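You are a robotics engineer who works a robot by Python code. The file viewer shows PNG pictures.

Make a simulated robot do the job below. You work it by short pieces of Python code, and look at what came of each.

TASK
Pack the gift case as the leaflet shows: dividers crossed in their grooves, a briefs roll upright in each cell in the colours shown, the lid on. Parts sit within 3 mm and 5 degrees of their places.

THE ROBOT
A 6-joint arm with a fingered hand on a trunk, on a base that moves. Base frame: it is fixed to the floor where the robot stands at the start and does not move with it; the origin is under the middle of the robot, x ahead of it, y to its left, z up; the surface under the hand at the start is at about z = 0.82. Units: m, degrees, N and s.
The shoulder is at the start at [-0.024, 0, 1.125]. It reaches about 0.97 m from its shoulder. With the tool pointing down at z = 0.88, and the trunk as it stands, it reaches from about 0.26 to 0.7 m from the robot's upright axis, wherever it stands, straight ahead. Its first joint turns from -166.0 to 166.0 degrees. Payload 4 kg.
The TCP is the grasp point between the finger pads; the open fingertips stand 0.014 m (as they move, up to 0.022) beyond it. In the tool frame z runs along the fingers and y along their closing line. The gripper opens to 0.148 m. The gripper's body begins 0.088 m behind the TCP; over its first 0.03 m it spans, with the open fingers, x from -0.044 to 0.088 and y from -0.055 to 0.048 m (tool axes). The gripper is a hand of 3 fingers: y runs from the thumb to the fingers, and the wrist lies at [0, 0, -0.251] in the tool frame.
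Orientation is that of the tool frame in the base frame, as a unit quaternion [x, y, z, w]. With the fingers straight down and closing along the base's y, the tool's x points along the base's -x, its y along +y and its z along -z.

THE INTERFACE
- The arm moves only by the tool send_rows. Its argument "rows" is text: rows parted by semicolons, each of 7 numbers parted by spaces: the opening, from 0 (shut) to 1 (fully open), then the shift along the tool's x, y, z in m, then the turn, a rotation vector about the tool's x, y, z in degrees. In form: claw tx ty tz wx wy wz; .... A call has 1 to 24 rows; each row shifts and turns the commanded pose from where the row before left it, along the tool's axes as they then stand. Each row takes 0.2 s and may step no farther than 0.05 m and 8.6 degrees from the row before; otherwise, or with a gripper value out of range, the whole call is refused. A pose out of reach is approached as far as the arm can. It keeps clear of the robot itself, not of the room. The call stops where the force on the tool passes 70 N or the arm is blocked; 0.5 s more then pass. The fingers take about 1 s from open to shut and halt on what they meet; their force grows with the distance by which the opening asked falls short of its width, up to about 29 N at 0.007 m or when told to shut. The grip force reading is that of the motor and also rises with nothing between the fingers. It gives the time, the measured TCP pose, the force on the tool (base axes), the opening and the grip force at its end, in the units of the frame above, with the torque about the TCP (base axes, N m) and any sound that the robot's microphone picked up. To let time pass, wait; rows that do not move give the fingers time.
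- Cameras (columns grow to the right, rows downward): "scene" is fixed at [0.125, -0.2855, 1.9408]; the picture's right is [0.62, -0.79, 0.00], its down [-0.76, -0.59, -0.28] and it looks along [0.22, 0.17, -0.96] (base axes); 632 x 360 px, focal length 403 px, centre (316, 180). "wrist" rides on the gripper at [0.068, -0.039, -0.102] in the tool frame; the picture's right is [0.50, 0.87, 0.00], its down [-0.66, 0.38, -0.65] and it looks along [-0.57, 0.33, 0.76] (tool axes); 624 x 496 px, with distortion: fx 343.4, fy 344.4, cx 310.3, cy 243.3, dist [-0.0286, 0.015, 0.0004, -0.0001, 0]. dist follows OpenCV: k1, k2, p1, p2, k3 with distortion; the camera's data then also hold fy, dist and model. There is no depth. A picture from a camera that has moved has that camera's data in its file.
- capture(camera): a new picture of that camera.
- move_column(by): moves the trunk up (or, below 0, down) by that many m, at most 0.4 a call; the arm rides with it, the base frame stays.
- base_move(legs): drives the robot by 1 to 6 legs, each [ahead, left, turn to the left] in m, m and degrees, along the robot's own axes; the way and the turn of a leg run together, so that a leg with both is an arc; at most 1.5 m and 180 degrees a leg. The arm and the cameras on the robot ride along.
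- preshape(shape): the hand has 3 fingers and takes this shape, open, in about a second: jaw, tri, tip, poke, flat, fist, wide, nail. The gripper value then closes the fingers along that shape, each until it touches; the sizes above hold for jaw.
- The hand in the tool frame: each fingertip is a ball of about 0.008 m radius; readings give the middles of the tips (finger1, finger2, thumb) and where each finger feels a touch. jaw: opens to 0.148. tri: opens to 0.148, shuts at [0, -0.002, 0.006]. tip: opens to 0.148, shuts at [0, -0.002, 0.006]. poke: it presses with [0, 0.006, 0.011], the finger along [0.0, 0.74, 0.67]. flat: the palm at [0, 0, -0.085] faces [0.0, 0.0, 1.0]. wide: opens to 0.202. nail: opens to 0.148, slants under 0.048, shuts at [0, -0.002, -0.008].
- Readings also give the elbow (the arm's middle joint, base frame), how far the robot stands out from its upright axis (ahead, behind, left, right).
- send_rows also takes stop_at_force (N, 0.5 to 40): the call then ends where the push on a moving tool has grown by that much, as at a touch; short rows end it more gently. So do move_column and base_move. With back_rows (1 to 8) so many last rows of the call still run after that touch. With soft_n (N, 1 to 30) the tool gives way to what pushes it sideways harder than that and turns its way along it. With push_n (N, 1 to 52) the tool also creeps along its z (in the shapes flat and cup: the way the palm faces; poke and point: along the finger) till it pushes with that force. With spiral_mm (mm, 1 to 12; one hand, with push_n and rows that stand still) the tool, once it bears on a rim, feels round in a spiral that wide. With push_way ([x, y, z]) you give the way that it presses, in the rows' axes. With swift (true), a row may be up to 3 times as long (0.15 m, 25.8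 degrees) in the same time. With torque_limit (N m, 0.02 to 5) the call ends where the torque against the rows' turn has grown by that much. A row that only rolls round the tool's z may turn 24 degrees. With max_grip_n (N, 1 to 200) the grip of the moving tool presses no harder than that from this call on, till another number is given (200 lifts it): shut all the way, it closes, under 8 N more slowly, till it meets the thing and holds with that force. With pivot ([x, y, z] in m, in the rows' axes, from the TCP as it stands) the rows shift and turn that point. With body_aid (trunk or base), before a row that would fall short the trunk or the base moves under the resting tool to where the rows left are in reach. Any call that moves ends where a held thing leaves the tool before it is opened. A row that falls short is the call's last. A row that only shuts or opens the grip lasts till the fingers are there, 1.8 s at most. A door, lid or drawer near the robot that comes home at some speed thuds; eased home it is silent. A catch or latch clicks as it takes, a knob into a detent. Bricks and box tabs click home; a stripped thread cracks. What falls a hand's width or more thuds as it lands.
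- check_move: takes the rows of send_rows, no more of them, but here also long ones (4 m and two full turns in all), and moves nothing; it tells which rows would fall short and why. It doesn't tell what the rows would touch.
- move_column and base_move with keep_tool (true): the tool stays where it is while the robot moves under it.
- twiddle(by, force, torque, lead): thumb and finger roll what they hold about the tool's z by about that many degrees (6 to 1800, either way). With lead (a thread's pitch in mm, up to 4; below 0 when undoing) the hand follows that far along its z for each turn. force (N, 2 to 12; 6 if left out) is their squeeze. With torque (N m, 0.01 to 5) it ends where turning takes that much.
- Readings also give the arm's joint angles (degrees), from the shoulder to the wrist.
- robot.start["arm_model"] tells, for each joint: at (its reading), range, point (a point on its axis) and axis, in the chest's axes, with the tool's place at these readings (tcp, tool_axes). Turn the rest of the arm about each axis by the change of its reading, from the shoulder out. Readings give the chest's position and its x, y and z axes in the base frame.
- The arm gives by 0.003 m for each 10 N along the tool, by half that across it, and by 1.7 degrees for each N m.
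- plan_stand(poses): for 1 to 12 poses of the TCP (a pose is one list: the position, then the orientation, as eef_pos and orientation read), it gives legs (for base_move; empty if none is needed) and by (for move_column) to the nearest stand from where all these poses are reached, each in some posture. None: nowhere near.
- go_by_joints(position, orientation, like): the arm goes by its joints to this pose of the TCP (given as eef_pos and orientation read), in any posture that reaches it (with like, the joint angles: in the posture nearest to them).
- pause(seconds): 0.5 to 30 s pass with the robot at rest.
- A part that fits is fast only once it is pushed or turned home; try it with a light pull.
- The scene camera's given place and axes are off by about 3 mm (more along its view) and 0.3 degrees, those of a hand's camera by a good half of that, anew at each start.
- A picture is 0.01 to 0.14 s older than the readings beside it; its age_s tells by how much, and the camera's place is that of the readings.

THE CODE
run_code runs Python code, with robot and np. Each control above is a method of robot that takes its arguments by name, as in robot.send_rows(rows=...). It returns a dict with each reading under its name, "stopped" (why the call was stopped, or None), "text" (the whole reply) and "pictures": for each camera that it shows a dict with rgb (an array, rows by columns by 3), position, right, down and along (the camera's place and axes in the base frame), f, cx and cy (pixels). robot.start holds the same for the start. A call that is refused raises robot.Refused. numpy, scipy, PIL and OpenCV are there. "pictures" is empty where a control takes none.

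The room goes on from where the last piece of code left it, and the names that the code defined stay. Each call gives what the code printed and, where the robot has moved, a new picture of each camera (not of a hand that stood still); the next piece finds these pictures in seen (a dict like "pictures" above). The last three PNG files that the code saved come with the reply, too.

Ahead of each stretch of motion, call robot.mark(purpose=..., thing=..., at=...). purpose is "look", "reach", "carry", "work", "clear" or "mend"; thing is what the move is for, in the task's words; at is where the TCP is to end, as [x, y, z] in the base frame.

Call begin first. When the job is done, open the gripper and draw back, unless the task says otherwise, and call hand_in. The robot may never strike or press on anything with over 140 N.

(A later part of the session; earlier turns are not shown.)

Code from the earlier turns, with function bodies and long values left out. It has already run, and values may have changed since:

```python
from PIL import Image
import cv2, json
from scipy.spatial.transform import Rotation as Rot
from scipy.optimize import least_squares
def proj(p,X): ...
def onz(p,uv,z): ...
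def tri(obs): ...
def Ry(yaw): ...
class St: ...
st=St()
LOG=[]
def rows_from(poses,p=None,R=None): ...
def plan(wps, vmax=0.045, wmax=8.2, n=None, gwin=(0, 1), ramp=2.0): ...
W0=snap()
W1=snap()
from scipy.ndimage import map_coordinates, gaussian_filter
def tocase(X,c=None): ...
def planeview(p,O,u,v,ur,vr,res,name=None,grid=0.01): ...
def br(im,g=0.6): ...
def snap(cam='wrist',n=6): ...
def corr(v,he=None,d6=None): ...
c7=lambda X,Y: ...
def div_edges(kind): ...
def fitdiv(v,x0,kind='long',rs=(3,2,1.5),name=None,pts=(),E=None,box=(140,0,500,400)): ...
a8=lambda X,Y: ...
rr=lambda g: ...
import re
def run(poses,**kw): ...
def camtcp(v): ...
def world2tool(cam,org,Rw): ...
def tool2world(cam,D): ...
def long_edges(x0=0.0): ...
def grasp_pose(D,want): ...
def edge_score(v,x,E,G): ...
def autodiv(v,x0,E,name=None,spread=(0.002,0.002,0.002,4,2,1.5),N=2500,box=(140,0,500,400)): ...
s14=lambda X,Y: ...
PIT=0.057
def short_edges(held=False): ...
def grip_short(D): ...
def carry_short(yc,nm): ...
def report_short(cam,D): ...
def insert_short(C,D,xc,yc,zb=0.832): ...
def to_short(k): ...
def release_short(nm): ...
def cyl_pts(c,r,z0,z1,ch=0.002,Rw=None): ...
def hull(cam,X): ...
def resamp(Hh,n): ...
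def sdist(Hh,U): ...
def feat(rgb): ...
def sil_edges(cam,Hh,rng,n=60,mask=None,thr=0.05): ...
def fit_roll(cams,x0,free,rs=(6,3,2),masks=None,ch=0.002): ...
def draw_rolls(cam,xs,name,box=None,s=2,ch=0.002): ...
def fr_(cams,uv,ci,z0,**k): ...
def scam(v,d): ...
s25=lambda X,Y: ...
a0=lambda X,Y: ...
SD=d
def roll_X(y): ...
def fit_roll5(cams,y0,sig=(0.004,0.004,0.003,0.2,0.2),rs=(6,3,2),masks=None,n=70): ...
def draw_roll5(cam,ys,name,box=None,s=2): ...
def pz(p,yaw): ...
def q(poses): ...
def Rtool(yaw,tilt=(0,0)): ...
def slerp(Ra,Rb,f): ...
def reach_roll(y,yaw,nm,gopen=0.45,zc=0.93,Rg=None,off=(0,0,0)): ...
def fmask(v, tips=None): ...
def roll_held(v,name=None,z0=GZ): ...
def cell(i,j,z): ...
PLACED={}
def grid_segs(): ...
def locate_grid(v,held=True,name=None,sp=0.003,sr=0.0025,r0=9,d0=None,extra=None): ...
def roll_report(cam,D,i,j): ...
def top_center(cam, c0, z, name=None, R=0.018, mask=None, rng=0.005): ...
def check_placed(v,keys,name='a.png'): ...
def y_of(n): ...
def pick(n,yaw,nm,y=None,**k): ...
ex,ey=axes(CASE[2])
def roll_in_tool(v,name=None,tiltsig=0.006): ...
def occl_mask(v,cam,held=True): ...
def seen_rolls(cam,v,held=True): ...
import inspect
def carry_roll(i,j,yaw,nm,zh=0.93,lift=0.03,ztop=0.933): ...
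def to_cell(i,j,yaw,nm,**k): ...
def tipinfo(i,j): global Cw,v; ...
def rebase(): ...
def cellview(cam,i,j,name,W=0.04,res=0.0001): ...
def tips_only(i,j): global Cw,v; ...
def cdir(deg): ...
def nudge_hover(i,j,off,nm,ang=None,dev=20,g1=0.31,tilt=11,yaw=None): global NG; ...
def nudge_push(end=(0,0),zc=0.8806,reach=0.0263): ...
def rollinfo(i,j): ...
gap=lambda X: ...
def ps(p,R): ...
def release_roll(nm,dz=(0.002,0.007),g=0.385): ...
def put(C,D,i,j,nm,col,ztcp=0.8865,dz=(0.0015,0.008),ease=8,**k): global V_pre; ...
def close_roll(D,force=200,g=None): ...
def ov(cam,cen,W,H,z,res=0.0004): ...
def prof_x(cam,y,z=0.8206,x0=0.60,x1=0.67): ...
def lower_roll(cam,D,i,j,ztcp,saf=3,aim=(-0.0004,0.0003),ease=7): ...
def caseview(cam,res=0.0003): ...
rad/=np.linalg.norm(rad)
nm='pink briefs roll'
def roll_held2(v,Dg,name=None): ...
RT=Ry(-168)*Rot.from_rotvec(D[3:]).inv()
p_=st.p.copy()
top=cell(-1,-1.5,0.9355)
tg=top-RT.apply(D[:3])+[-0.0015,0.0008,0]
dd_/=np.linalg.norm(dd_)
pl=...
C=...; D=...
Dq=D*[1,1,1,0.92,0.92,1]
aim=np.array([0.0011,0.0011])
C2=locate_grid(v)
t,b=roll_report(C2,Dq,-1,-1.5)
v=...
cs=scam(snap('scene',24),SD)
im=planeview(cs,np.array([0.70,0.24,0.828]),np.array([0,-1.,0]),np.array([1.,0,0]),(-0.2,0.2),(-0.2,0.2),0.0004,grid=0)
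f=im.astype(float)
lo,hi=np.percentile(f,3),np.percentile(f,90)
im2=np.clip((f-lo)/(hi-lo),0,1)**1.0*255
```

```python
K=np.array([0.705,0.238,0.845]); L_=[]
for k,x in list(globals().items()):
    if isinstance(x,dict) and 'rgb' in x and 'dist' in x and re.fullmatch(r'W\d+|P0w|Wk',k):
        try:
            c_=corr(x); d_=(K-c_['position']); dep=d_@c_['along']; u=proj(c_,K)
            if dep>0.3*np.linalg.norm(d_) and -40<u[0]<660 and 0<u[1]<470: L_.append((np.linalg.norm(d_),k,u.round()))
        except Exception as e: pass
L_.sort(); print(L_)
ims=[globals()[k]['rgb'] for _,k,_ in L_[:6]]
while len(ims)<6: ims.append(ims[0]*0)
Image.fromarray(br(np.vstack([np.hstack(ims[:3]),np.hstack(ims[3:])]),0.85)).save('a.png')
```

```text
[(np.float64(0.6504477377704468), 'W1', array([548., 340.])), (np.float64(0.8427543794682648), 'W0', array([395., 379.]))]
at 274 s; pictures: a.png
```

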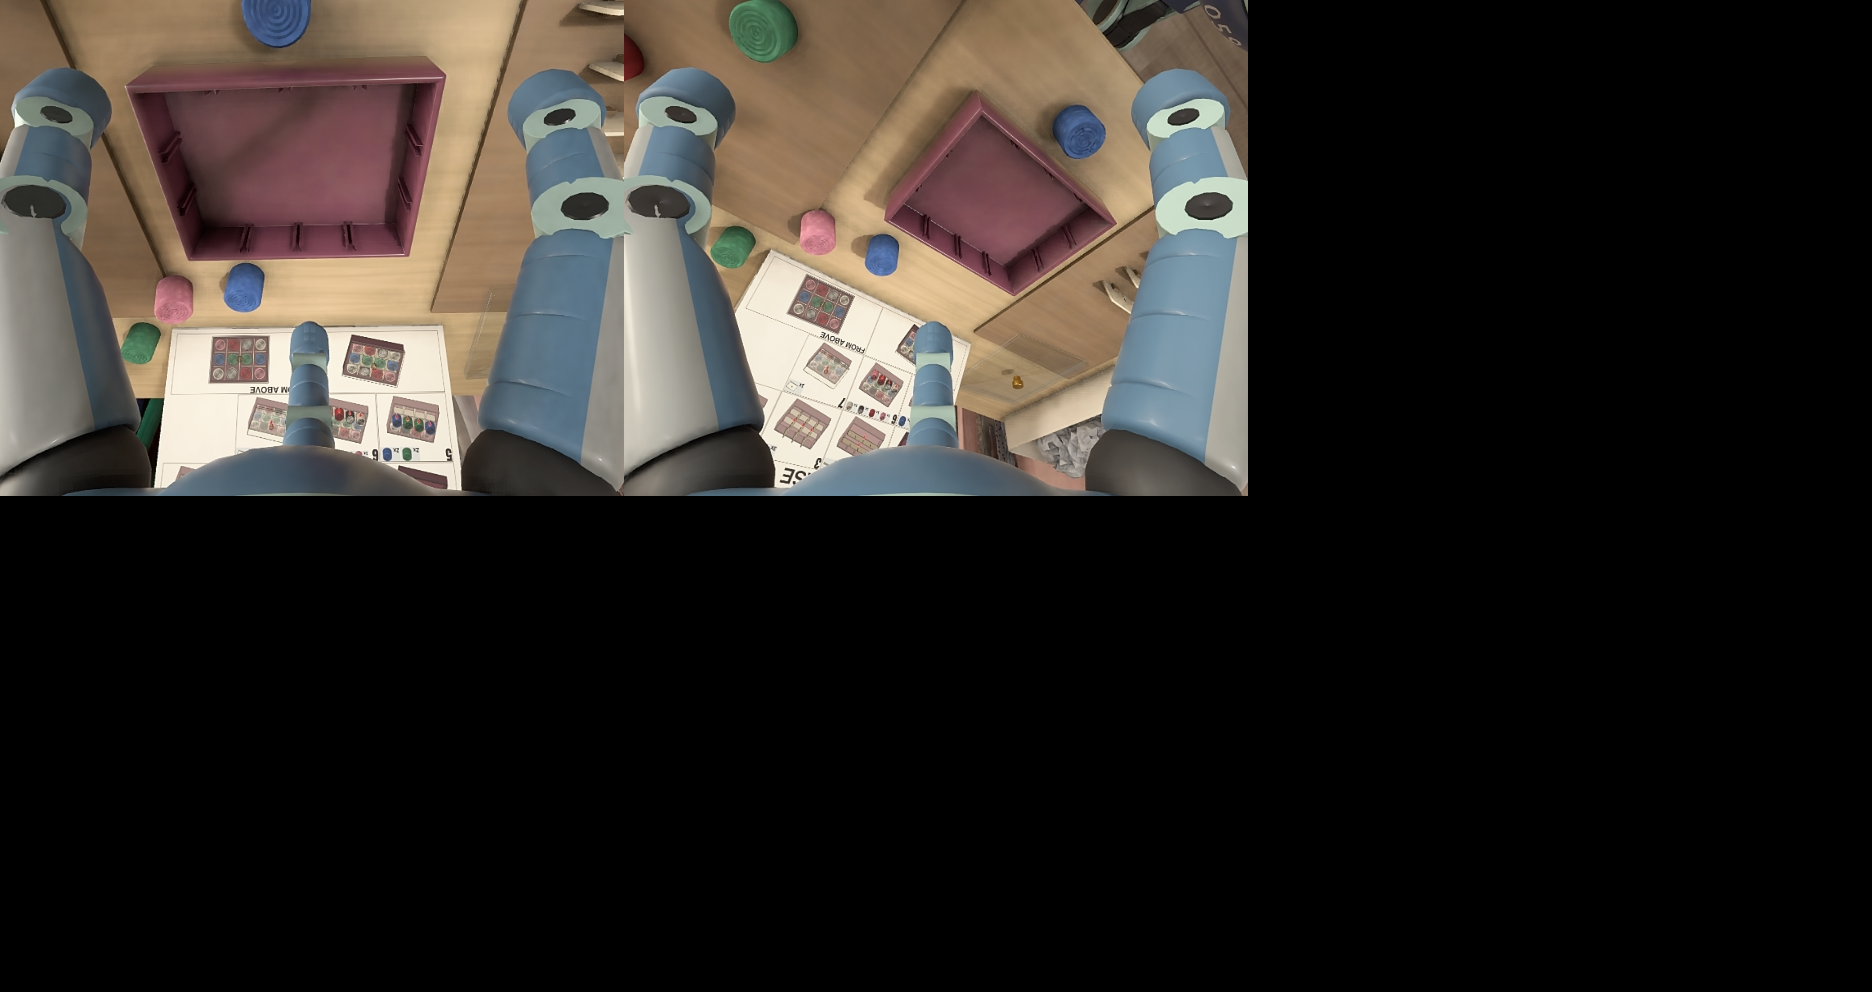

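```python
a=cv2.resize(W0['rgb'][320:420,330:470],None,fx=8,fy=8,interpolation=cv2.INTER_CUBIC)
Image.fromarray(a).save('a.png')
b=cv2.resize(W0['rgb'][330:410,150:240],None,fx=9,fy=9,interpolation=cv2.INTER_CUBIC)[::-1,::-1]
b2=cv2.resize(W1['rgb'][325:405,330:420],None,fx=9,fy=9,interpolation=cv2.INTER_CUBIC)[::-1,::-1]
Image.fromarray(np.hstack([b,b2])).save('b.png')
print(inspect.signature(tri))
```

```text
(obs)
at 274 s; pictures: a.png, b.png
```

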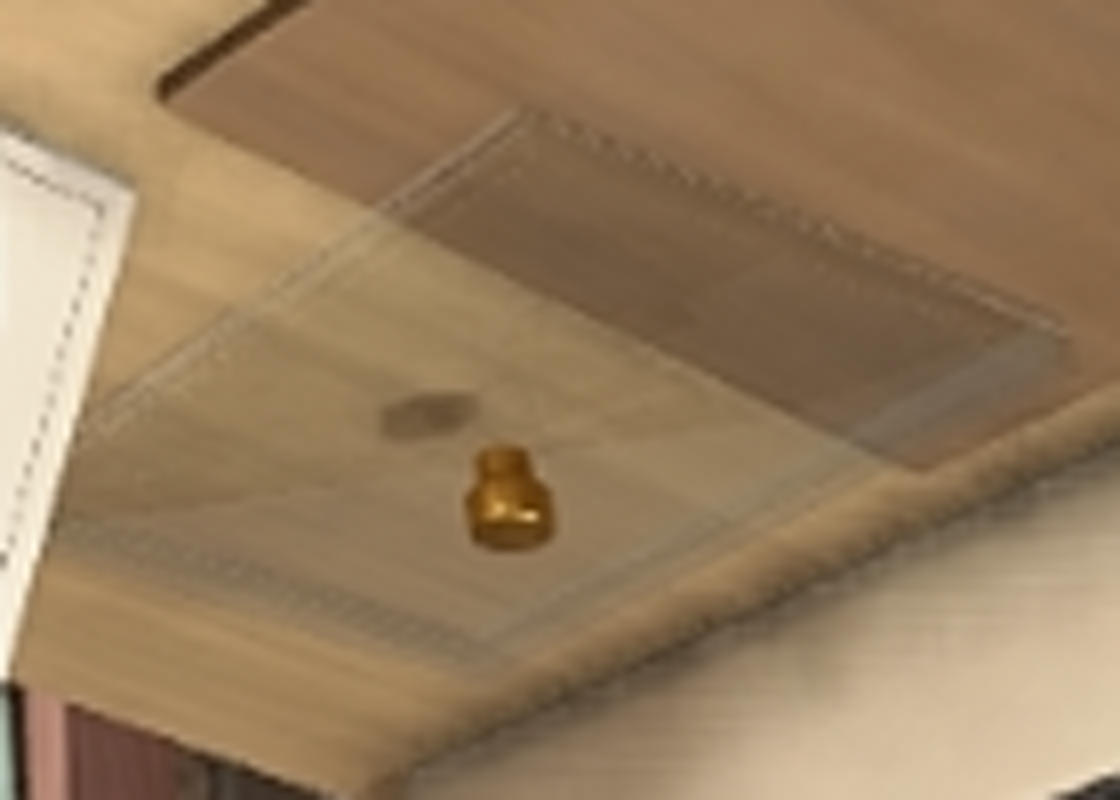

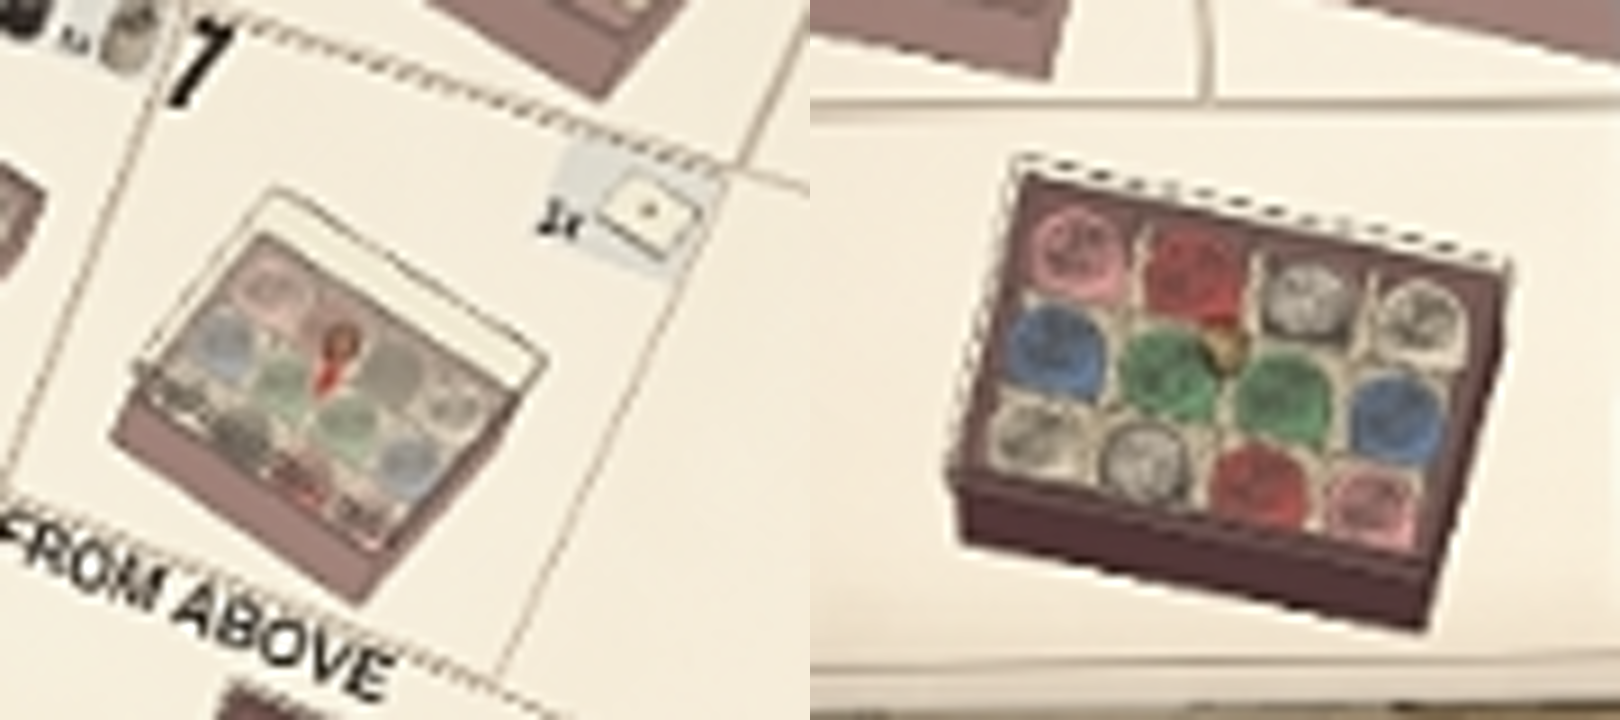

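```python
c0=corr(W0)
for nmm,uw,us in (('knob top',(393.3,386.2),(296.9,36.9)),('stem base',(392.4,376.8),(296.9,41.6)),('NR bottom',(394.8,333.1),(295.6,86.6)),('NL bottom',(463.1,361.4),(250,53.6)),('FL top',(389.6,404.6),(298.5,2.7)),('tray corner R',(349.7,331.9),(324.2,90.3)),('tray corner L',(445.4,378.3),(259.0,29.2))):
    print(nmm,tri([(c0,uw),(cs,us)]))
print(onz(cs,(342.7,32.7),0.834),onz(cs,(298.5,2.7),0.834),onz(cs,(295.6,86.6),0.827),onz(cs,(250,53.6),0.827))
for z in (0.85,0.86,0.87): print(z,onz(cs,(296.9,36.9),z))
print('basket',[onz(cs,u,z).round(3) for u,z in (((262,16),0.8206),((200,63),0.8206),((143,105),0.8206))])
```

```text
knob top (array([0.703 , 0.2285, 0.8637]), [array([ 0.3404, -0.0569]), array([ 0.2381, -0.0315])])
stem base (array([0.7002, 0.2276, 0.8436]), [array([ 0.1765, -0.0308]), array([ 0.1238, -0.0169])])
NR bottom (array([0.5785, 0.1357, 0.8336]), [array([-0.0319,  0.007 ]), array([-0.0201,  0.0035])])
NL bottom (array([0.5759, 0.3156, 0.8428]), [array([-0.0385,  0.0113]), array([-0.0247,  0.0083])])
FL top (array([0.8198, 0.3173, 0.8393]), [array([ 0.1716, -0.0257]), array([ 0.1319, -0.015 ])])
tray corner R (array([0.6243, 0.0607, 0.83  ]), [array([-0.2515,  0.0321]), array([-0.1613,  0.0061])])
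tray corner L (array([0.6677, 0.3608, 0.8271]), [array([-0.476 ,  0.1207]), array([-0.3329,  0.092 ])])
[0.8216 0.1382 0.834 ] [0.8228 0.3206 0.834 ] [0.5812 0.1382 0.827 ] [0.5824 0.3242 0.827 ]
0.85 [0.7098 0.2355 0.85  ]
0.86 [0.7045 0.2308 0.86  ]
0.87 [0.6991 0.226  0.87  ]
basket [array([0.716, 0.389, 0.821]), array([0.462, 0.429, 0.821]), array([0.247, 0.466, 0.821])]
at 274 s; pictures: none, as the robot has not moved
```

```python
p_=st.p.copy(); tg=np.array([p_[0]+0.035,p_[1]-0.03,0.95]); robot.mark(purpose='clear',thing='pink briefs roll',at=tg.tolist())
pl=plan([(p_+[0,0,0.015],st.R,0.38),(tg,Ry(-180),0.35)],vmax=0.03,ramp=2)
print(len(pl),robot.check_move(rows=rows_from(pl))['text'])
r=run(pl); V_a=snap(); Ca=locate_grid(V_a,held=False); seen_rolls(Ca,V_a,False)
robot.mark(purpose='reach',thing='lid',at=[0.702,0.228,0.857])
r=robot.base_move(legs=[[-0.005,0.467,0]]); st.last=r; LOG.append(r); print(r['text']); rebase()
```

```text
5 every row is in reach
fingertips at the last pose, as now bent (base frame): [[0.348, -0.197, 0.945], [0.285, -0.198, 0.945], [0.317, -0.143, 0.945]]
t=275.3 p=[ 0.3166 -0.1791  0.951 ] yaw=-179.77 tilt=(0.00,-0.34) F=[-0.5, -0.2, -0.8] T=[-0.02, 0.0, -0.02] w=0.0530 gf=0.1 stop=None
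   err mm [0.9 1.1 1. ] rot [-0.34 -0.    0.23] q [-32.3, 13.8, 0.0, 125.0, -7.5, 35.2, 120.3] tips [[0.0302, 0.0166, 0.0051], [-0.0289, 0.0166, 0.0061], [-0.0005, -0.0338, 0.005]]
dividers [[0.3, 0.2], [0.1, 0.0], [-0.0, -0.1], [-0.4, -0.1], [0.0, 0.0]] grid d [ 2.8 -1.4  0.6] [-0.01 -0.01  0.  ] n 73 med 0.09 sd [0.29 0.15 0.38]
   (0, -1.5) blue off [-0.4 -1.7] score 0.65 slope [-0.26 -0.1 ]
   (-1, 0.5) dark off [-1.8  0.1] score 0.55 slope [-0.58  0.54]
   (-1, -0.5) red off [-1.1 -1.1] score 0.60 slope [-0.58  0.22]
clock: 279.7
eef_pos: [0.3742, 0.2798, 0.9509]
orientation: [1.0, 0.002, 0.0, 0.004]
contact_force: [0.0, -0.1, 0.7]
torque: [0.01, -0.01, 0.0]
width: 0.0529
finger_force: 0.1
shape: jaw
fingertips: [[0.0302, 0.0166, 0.0051], [-0.0289, 0.0166, 0.0061], [-0.0005, -0.0338, 0.005]]
joint angles: [-32.3, 13.7, 0.0, 125.0, -7.6, 35.2, 120.4]
elbow: [0.1719, 0.1679, 1.4642]
trunk travel left (down, up): [-0.275, 0.042]
robot x, y, heading: [0.0342, 0.1231, -8.0]
stands out: [0.4, 0.278, 0.353, 0.26]
chest position: [-0.0174, 0.1278, 1.1292]
chest axes: [[0.9823, -0.1329, -0.1321], [0.134, 0.991, -0.0006], [0.131, -0.0171, 0.9912]]
at 280 s; pictures: scene, wrist
```

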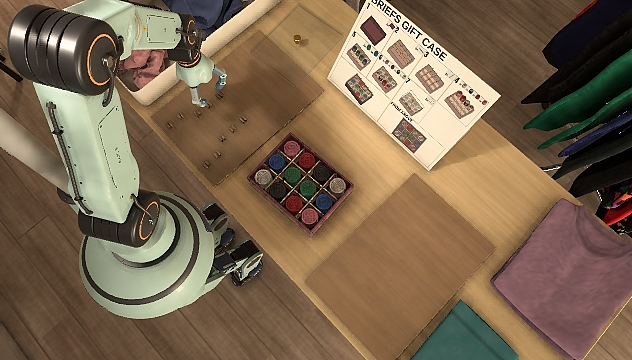

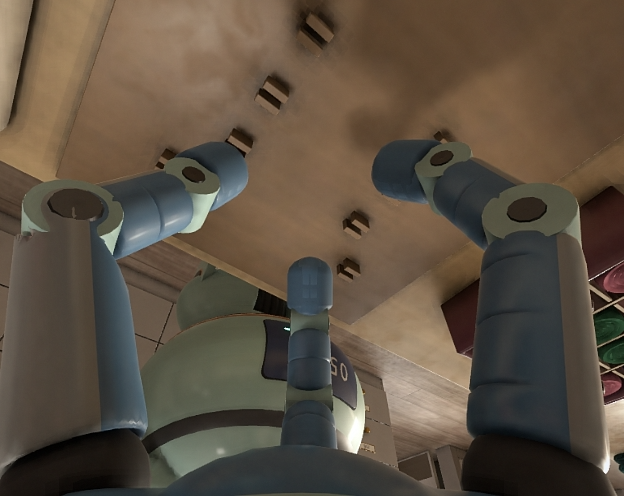

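```python
S_12=scam(snap('scene',24),SD)
a_=caseview(S_12,0.0002)
for i in (-1,0,1):
    for j in (-1.5,-0.5,0.5,1.5): cv2.circle(a_,(int(round((-j*PIT+0.125)/0.0002)),int(round((0.1-i*PIT)/0.0002))),int(0.0228/0.0002),(0,255,255),1)
Image.fromarray(a_).save('a.png')
def scene_centre(cam,k):
    c=cell(*k,0.8745); rgb=cam['rgb'].astype(float); ang=np.radians(np.arange(0,360,6)); rs=np.arange(0.017,0.0285,0.0002); cen=c.copy()
    for it in range(3):
        X=cen+rs[None,:,None]*(np.cos(ang)[:,None,None]*ex+np.sin(ang)[:,None,None]*ey); uv=proj(cam,X)
        P=np.stack([map_coordinates(rgb[...,ch],[uv[...,1],uv[...,0]],order=3) for ch in range(3)],-1)
        ref=np.median(P[:,:8].reshape(-1,3),0); dev=np.linalg.norm(P-ref,axis=2); g=np.gradient(gaussian_filter(dev,(0,3)),axis=1)
        w=np.exp(-((rs-0.0222)/0.0025)**2/2); rr=rs[np.argmax(g*w,1)]
        o=least_squares(lambda x:(rr-x[0]*np.cos(ang)-x[1]*np.sin(ang)-x[2])/0.0005,[0,0,0.022],loss='cauchy'); cen=cen+o.x[0]*ex+o.x[1]*ey
    return (tocase(cen)-tocase(c))[:2]*1000
WR={(1,1.5):(-0.5,-1.9),(1,0.5):(1.6,-1.3),(1,-0.5):(-1.2,0),(1,-1.5):(1.8,0),(0,1.5):(-0.7,2.2),(0,0.5):(0.8,0.9),(0,-0.5):(0.2,0.2),(0,-1.5):(-0.5,-1.5),(-1,1.5):(-1.3,0.3),(-1,0.5):(-2,0.1),(-1,-0.5):(-1.3,-0.9),(-1,-1.5):(0.7,1.5)}
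SCN={k:scene_centre(S_12,k) for k in WR}; bias=np.median([SCN[k]-WR[k] for k in WR],0); print('bias',bias.round(1))
for k in WR: print(k,PLACED[k],'wrist',WR[k],'scene',(SCN[k]-bias).round(1),round(float(np.hypot(*(SCN[k]-bias))),1))
```

```text
bias [-0.5  0.7]
(1, 1.5) pink wrist (-0.5, -1.9) scene [-0.8 -2.5] 2.6
(1, 0.5) red wrist (1.6, -1.3) scene [ 1.  -1.6] 1.9
(1, -0.5) dark wrist (-1.2, 0) scene [-1.8  1.1] 2.1
(1, -1.5) white wrist (1.8, 0) scene [2.1 0.7] 2.2
(0, 1.5) blue wrist (-0.7, 2.2) scene [-1.3  1.7] 2.2
(0, 0.5) green wrist (0.8, 0.9) scene [0.4 0.1] 0.4
(0, -0.5) green wrist (0.2, 0.2) scene [ 0.2 -0.3] 0.4
(0, -1.5) blue wrist (-0.5, -1.5) scene [ 0.2 -1.2] 1.2
(-1, 1.5) white wrist (-1.3, 0.3) scene [-1.3  0.3] 1.4
(-1, 0.5) dark wrist (-2, 0.1) scene [-1.8  0.6] 1.9
(-1, -0.5) red wrist (-1.3, -0.9) scene [-0.9 -0.9] 1.3
(-1, -1.5) pink wrist (0.7, 1.5) scene [1.1 1.5] 1.9
at 280 s; pictures: a.png
```

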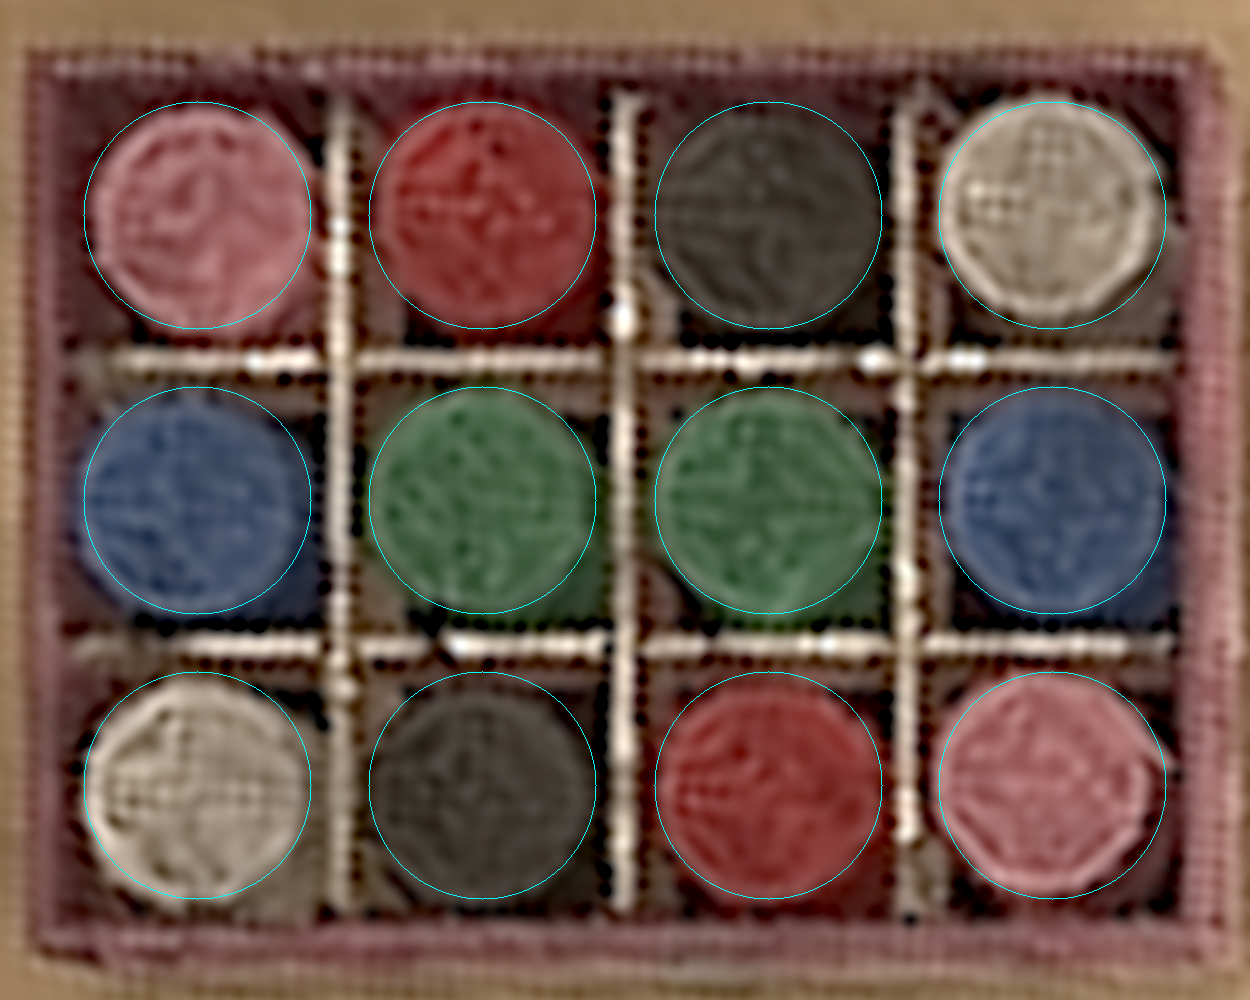

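```python
Rg=Rtool(-210,(0,np.radians(1.3))); ph=np.array([0.7015,0.2285,0.888]); p_=st.p.copy()
print(Rg.apply([0,0,1]))
pl=plan([(np.array([0.62,0.24,0.925]),slerp(st.R,Rg,0.85),0.32),(ph+[-0.008,0,0.014],Rg,0.31),(ph,Rg,0.31)],vmax=0.045,ramp=3)
t=robot.check_move(rows=rows_from(pl))['text']; print(len(pl),t)
if 'every row is in reach' in t:
    r=run(pl); V_k=v=snap('wrist',16)
    f=v['rgb'].astype(float); Image.fromarray(cv2.resize(br(v['rgb'],0.8),None,fx=2.4,fy=2.4,interpolation=cv2.INTER_CUBIC)).save('a.png')
```

```text
[-0.0227 -0.     -0.9997]
11 every row is in reach
fingertips at the last pose, as now bent (base frame): [[0.718, 0.198, 0.883], [0.667, 0.228, 0.884], [0.718, 0.258, 0.884]]
t=282.3 p=[0.7014 0.2278 0.8896] yaw=149.73 tilt=(-1.33,0.36) F=[-0.5, -0.5, 0.0] T=[-0.02, -0.03, -0.01] w=0.0456 gf=0.0 stop=None
   err mm [-0.1 -0.7  1.6] rot [ 0.35  0.03 -0.27] q [-16.3, 61.9, 0.0, 40.8, -1.8, 71.3, 129.4] tips [[0.027, 0.0168, 0.0063], [-0.0276, 0.016, 0.0056], [-0.0001, -0.0314, 0.0065]]
at 282 s; pictures: scene, wrist, a.png
```

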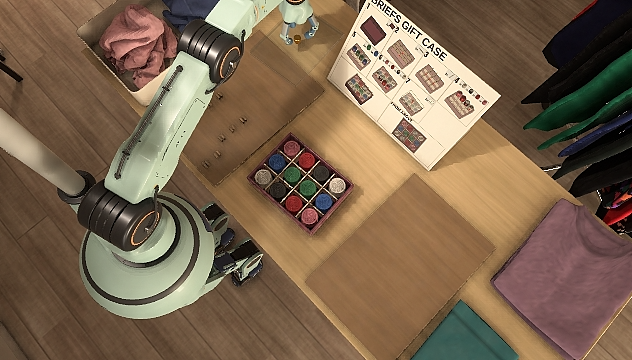

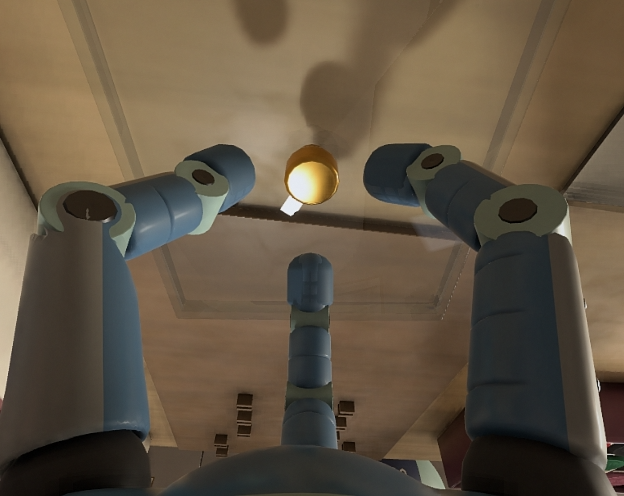

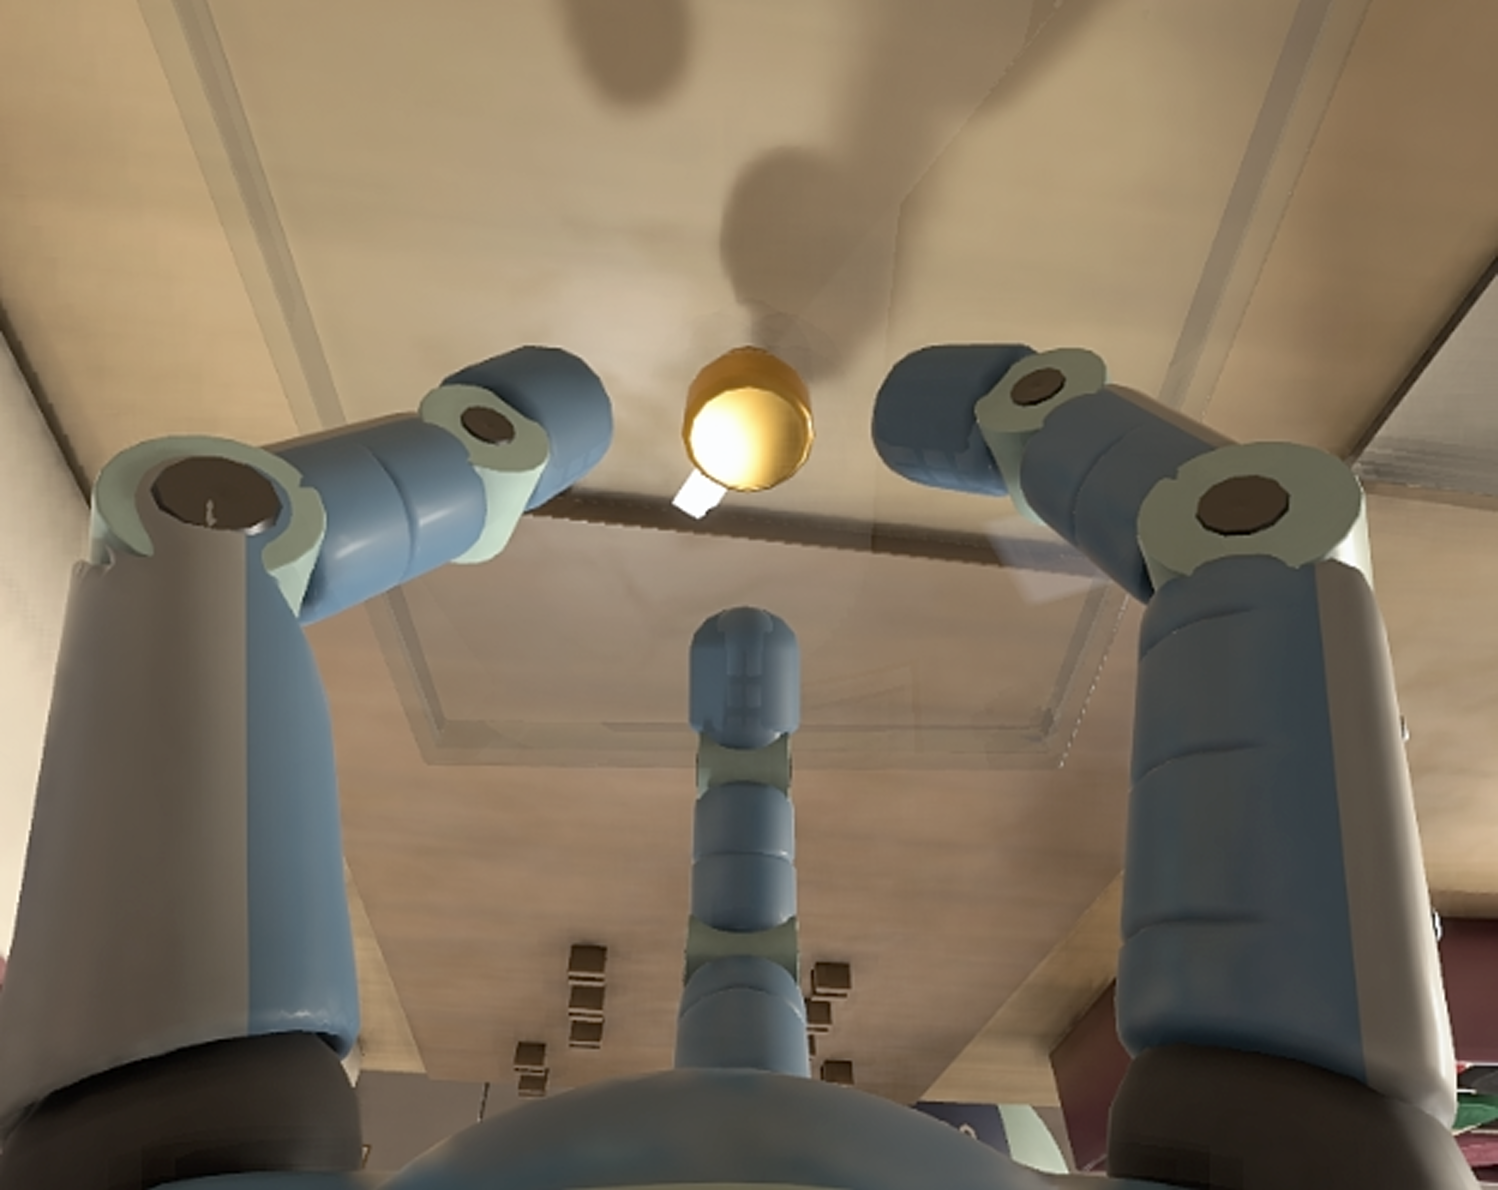

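```python
ck=corr(V_k)
print(tri([(ck,(311.3,181.6)),(cs,(296.9,36.9))]),tri([(ck,(311.3,181.6)),(c0,(393.3,386.2))]))
Image.fromarray(cv2.resize(br(V_k['rgb'][125:225,260:365],0.8),None,fx=9,fy=9,interpolation=cv2.INTER_CUBIC)).save('a.png')
L=np.log(V_k['rgb'].astype(float).mean(2)+5); hp=L-gaussian_filter(L,9); im=np.clip(128+hp*900,0,255).astype(np.uint8)
Image.fromarray(cv2.resize(im[:350],None,fx=3,fy=3,interpolation=cv2.INTER_CUBIC)).save('b.png')
```

```text
(array([0.7021, 0.2279, 0.8648]), [array([-1.2269,  0.594 ]), array([0.1748, 0.0708])]) (array([0.7024, 0.2272, 0.8645]), [array([ 0.5   , -0.4046]), array([0.1252, 0.0367])])
at 282 s; pictures: a.png, b.png
```

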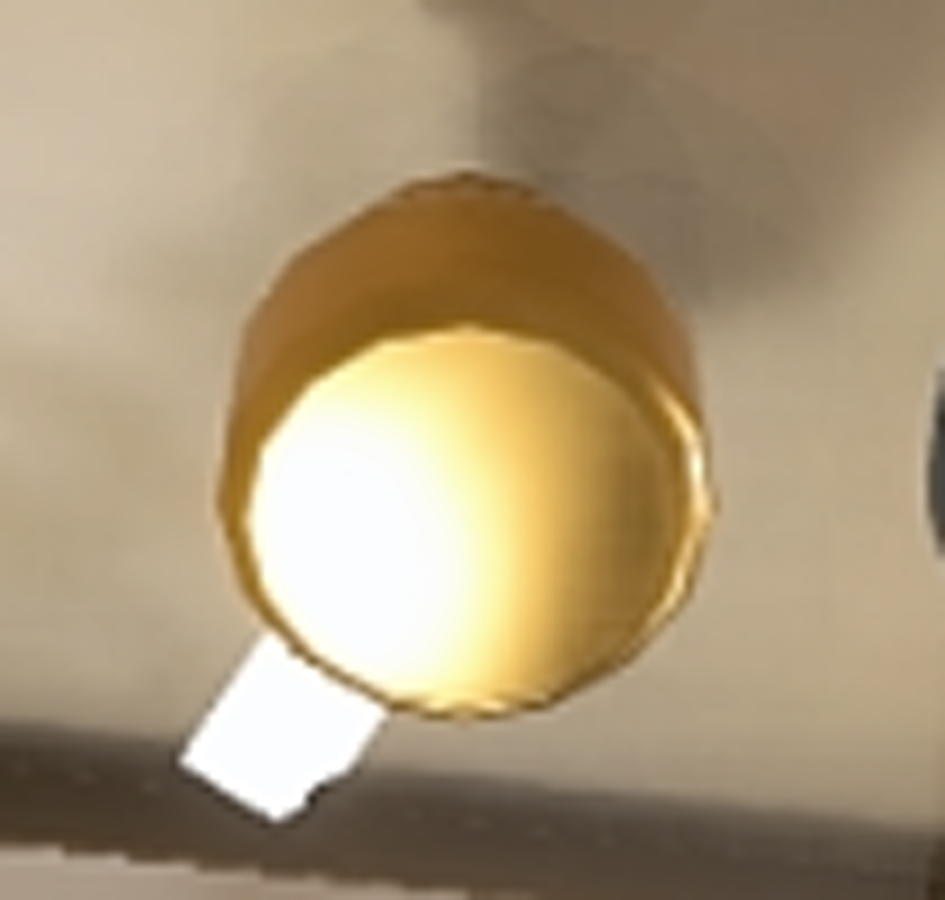

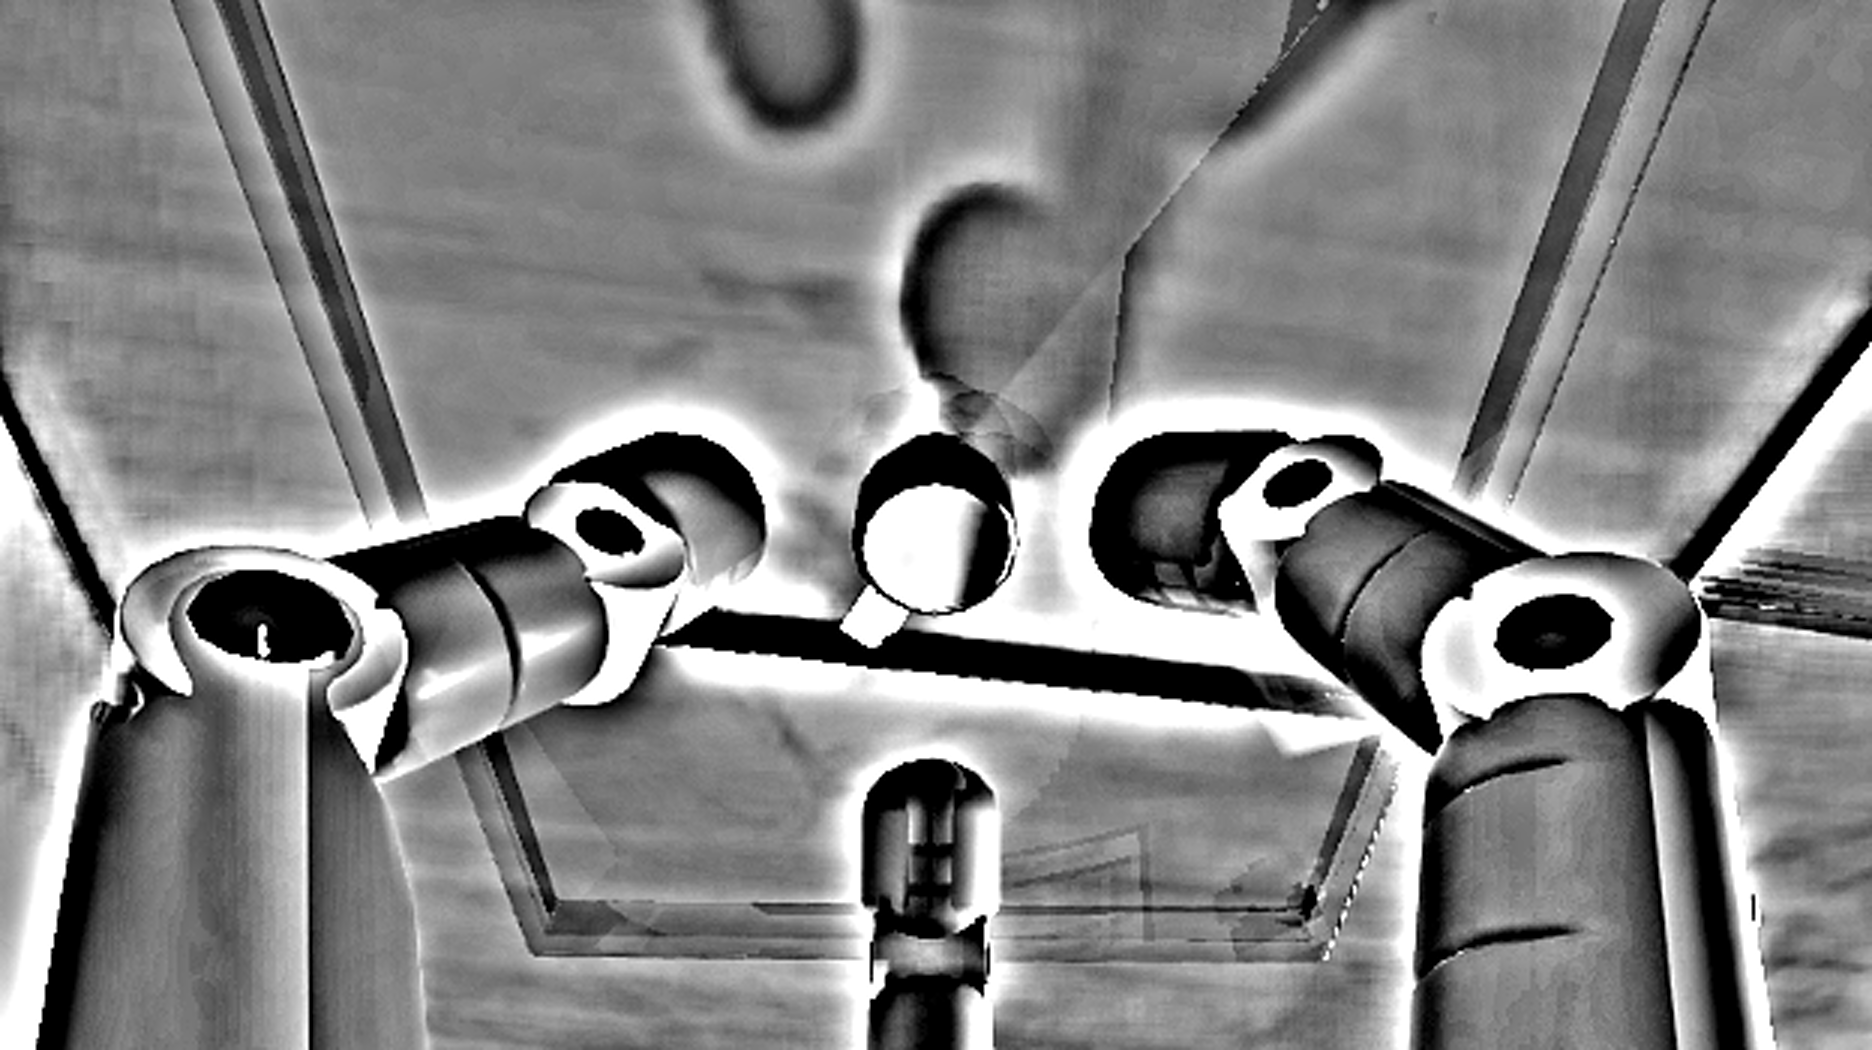

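```python
def lidR(x): return Rot.from_rotvec([x[3],x[4],0])*Rot.from_euler('z',x[5])
def lidP(x,u,w,n): return x[:3]+lidR(x).apply([u,w,n])
def band_edges(cam,A,B,rg,pol,n=24,t0=0.03,t1=0.97,mask=None,thr=0.012,half=3):
    # edge points along AB; pol: sign of the brightness step going along the image normal toward 'ref' side is chosen by caller
    L=np.log(cam['rgb'].astype(float).mean(2)+5); out=[]; H,W=L.shape
    for t in np.linspace(t0,t1,n):
        X=A+t*(B-A)
        if (X-cam['position'])@cam['along']<0.03: continue
        u=proj(cam,X)
        if not(rg+4<u[0]<W-rg-4 and 4<u[1]<H-4) or (mask is not None and mask[int(u[1]),int(u[0])]): continue
        dd=proj(cam,X+(B-A)*0.01)-u; dd/=np.linalg.norm(dd); nn=np.array([-dd[1],dd[0]])
        if (proj(cam,pol[0])-u)@nn<0: nn=-nn
        s=np.arange(-rg-2,rg+2,0.125); q=u+s[:,None]*nn
        pr=np.mean([map_coordinates(L,[q[:,1]+k*dd[1],q[:,0]+k*dd[0]],order=1,mode='nearest') for k in range(-half,half+1)],0)
        g=np.gradient(gaussian_filter(pr,4),s)*pol[1]; ok=np.abs(s)<=rg; k=np.argmax(np.where(ok,g,-9))
        if g[k]>thr and abs(s[k])<rg-0.1: out.append((t,u+s[k]*nn))
    return out
mk=cv2.dilate(fmask(V_k).astype(np.uint8),np.ones((5,5)))>0
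# hand-picked points on the outer outline (b.png / 3)
pts={'L':[(172,0),(270,255),(368,520),(455,760),(533,950)],'R':[(1716,0),(1618,235),(1512,500),(1328,957)],'N':[(540,955),(800,958),(1100,960),(1320,961)]}
pts={k:(np.array(p)+0.5)/3-0.5 for k,p in pts.items()}
KT=np.array([0.7022,0.2276,0.8647])
def dline(cam,A,B,U):
    ts=np.linspace(0,1,200); X=A+ts[:,None]*(B-A); ok=(X-cam['position'])@cam['along']>0.05; P=proj(cam,X[ok]); out=[]
    for u in U:
        k=min(np.argmin(np.linalg.norm(P-u,axis=1)),len(P)-2); d=P[k+1]-P[k]; d/=np.linalg.norm(d); out.append((u-P[k])[1]*d[0]-(u-P[k])[0]*d[1])
    return np.array(out)
def f(x):
    a,b,hk=x[6:9]; P=lambda u,w:lidP(x,u,w,0)
    return np.r_[dline(ck,P(-a*1.1,b),P(a,b),pts['L'])/0.4,dline(ck,P(-a*1.1,-b),P(a,-b),pts['R'])/0.4,dline(ck,P(-a,-b),P(-a,b),pts['N'])/0.4,
      (lidP(x,0,0,hk)-KT)/[0.0004,0.0004,0.0007],(proj(cs,P(a,b))-(298.5,2.7))/0.5,(proj(cs,P(a,-b))-(342.7,32.7))/0.5,(proj(c0,P(a,b))-(389.6,404.6))/1.0]
o=least_squares(f,[0.702,0.2276,0.842,0,0.02,0,0.122,0.092,0.022],x_scale=0.001); LX=o.x
print(LX[:3].round(4),np.degrees(LX[3:6]).round(2),(LX[6:]*1000).round(1),o.fun.round(1)); print('sd',(np.sqrt(np.diag(np.linalg.inv(o.jac.T@o.jac)))*1000).round(1))
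a,b=LX[6:8]; print('corner heights',[lidP(LX,u,w,0)[2].round(4) for u,w in((-a,-b),(-a,b),(a,b),(a,-b))])
```

```text
[0.7013 0.2274 0.8461] [ 0.33  2.43 -0.53] [116.9  90.8  18.6] [-0.1  0.9 -0.  -2.5  1.9  1.  -0.7 -0.5  0.3 -0.2 -0.3  0.1  0.3 -0.2 -0.8  0.   0.  -0.6  0.1  0.1  0.5  0.7]
sd [0.4 0.1 1.3 2.4 1.8 1.2 1.5 0.8 1.5]
corner heights [np.float64(0.8505), np.float64(0.8515), np.float64(0.8416), np.float64(0.8406)]
at 282 s; pictures: none, as the robot has not moved
```

```python
Rg=Rtool(-210,(np.radians(0.1),np.radians(2.2))); p,R=ck['T']; ax=-Rg.apply([0,0,1])
tg=KT-ax*0.0005; corr_=st.p-p; p0=st.p.copy(); end=tg+corr_-ax*0.0075
print(tg,end)
pl=[(p0+(tg+corr_+ax*0.001-p0)*k/5,slerp(st.R,Rg,min(1,k/3)),0.31-0.07*k/5) for k in range(1,6)]+[(tg+corr_-ax*0.002*k,Rg,0.24) for k in range(1,5)]
t=robot.check_move(rows=rows_from(pl))['text']; print(t)
if 'every row is in reach' in t:
    r=run(pl,stop_at_force=2); V_k2=v=snap('wrist',16); ck2=corr(v); print(ck2['T'][0])
    Image.fromarray(cv2.resize(br(v['rgb'][120:320,190:430],0.8),None,fx=5,fy=5,interpolation=cv2.INTER_CUBIC)).save('a.png')
```

```text
[0.7022 0.2276 0.8642] [0.7025 0.2283 0.8555]
every row is in reach
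fingertips at the last pose, as now bent (base frame): [[0.717, 0.201, 0.849], [0.67, 0.228, 0.851], [0.717, 0.256, 0.849]]
t=284.8 p=[0.7018 0.2282 0.8579] yaw=149.71 tilt=(-2.33,0.16) F=[0.3, -0.8, -0.2] T=[-0.01, -0.03, -0.02] w=0.0361 gf=0.1 stop=stopped in row 9: the force on the tool changed by as much as was asked; the commanded pose now lies on the row's line, as far along as the tool got
   err mm [-0.8 -0.   0.9] rot [ 0.05  0.13 -0.27] q [-16.2, 66.0, 0.0, 37.7, -1.7, 71.2, 129.2] tips [[0.0231, 0.0127, 0.0059], [-0.0225, 0.0136, 0.0057], [0.0008, -0.0252, 0.0061]]
[0.702  0.2279 0.858 ]
at 285 s; pictures: scene, wrist, a.png
```

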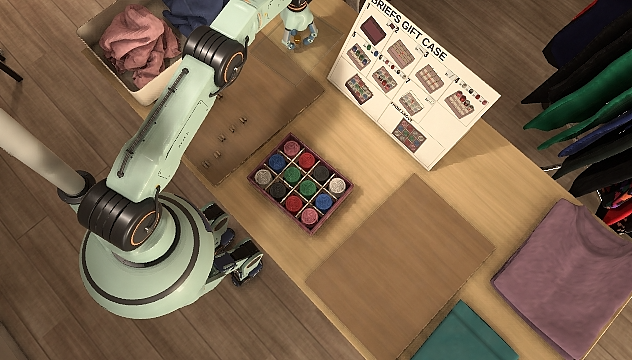

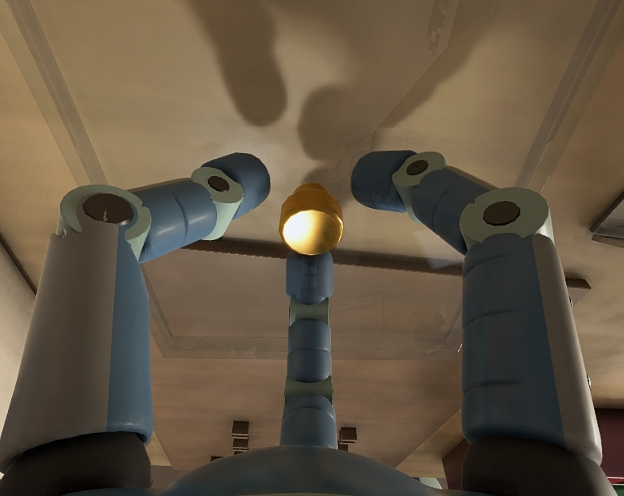

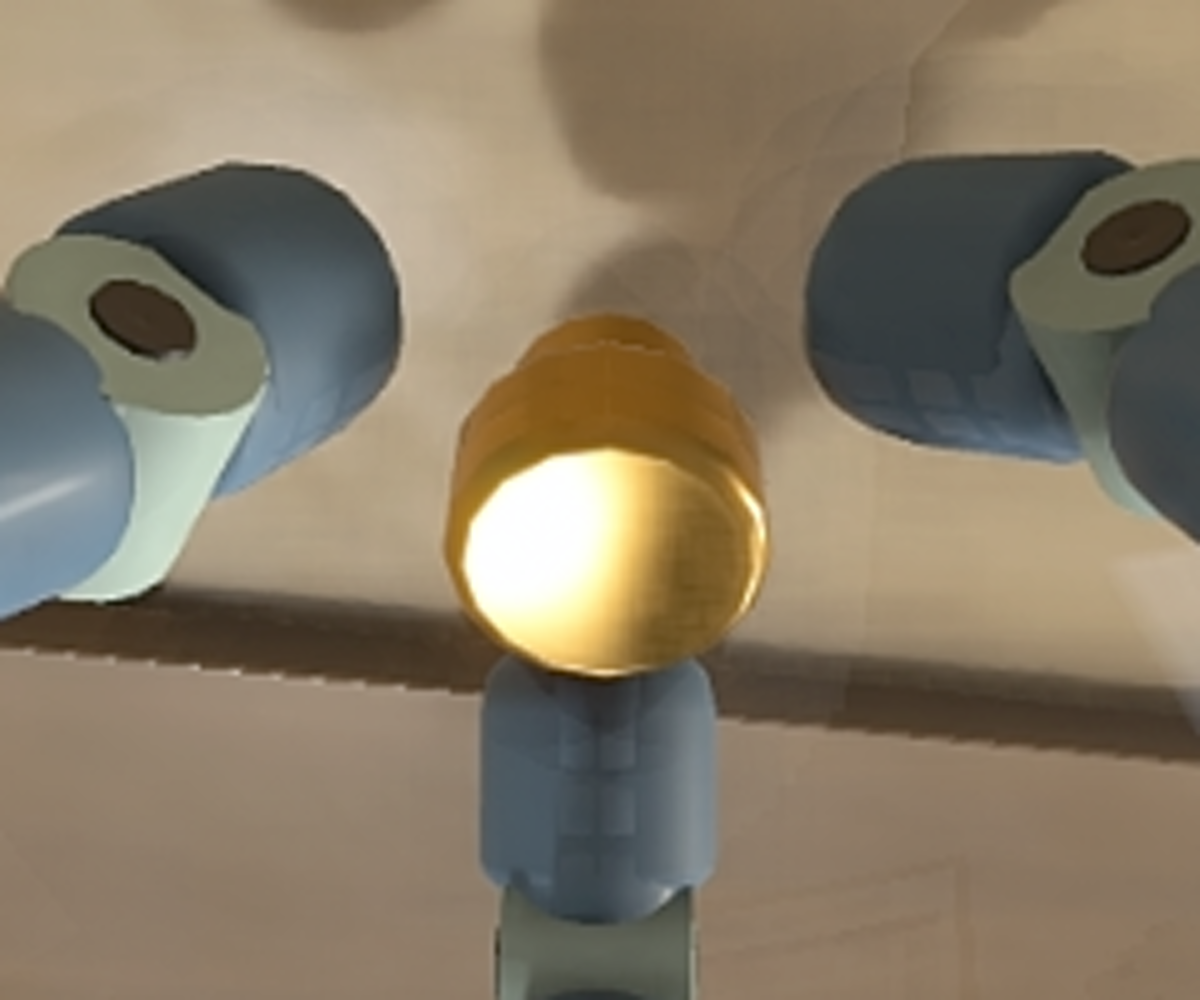

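```python
r=run([(st.p+[0,0,0.0008],st.R,0.0)],max_grip_n=200); V_k3=v=snap('wrist',16); ck3=corr(v)
def hpimg(v,name,rows=400,k=900):
    L=np.log(v['rgb'].astype(float).mean(2)+5); m=cv2.dilate(fmask(v).astype(np.uint8),np.ones((3,3)))==0
    hp=L-gaussian_filter(L*m,9)/(gaussian_filter(m*1.,9)+1e-6); im=np.clip(128+hp*k,0,255).astype(np.uint8)
    Image.fromarray(cv2.resize(im[:rows],None,fx=3,fy=3,interpolation=cv2.INTER_CUBIC)).save(name)
hpimg(v,'a.png')
```

```text
t=286.9 p=[0.7021 0.2276 0.8579] yaw=149.71 tilt=(-2.33,0.16) F=[-0.1, 0.7, -0.8] T=[0.0, -0.03, 0.0] w=0.0205 gf=28.8 stop=None
   err mm [-0.5 -0.6  0.1] rot [ 0.05  0.13 -0.27] q [-16.2, 66.0, 0.0, 37.6, -1.7, 71.3, 129.2] tips [[0.0148, 0.0093, 0.0053], [-0.0137, 0.0081, 0.0052], [-0.0004, -0.015, 0.0049]]
    touch: [[0.0121, 0.0069, 0.0045], [-0.0108, 0.0065, 0.0038], [-0.0002, -0.0118, 0.0054]]
at 287 s; pictures: scene, wrist, a.png
```

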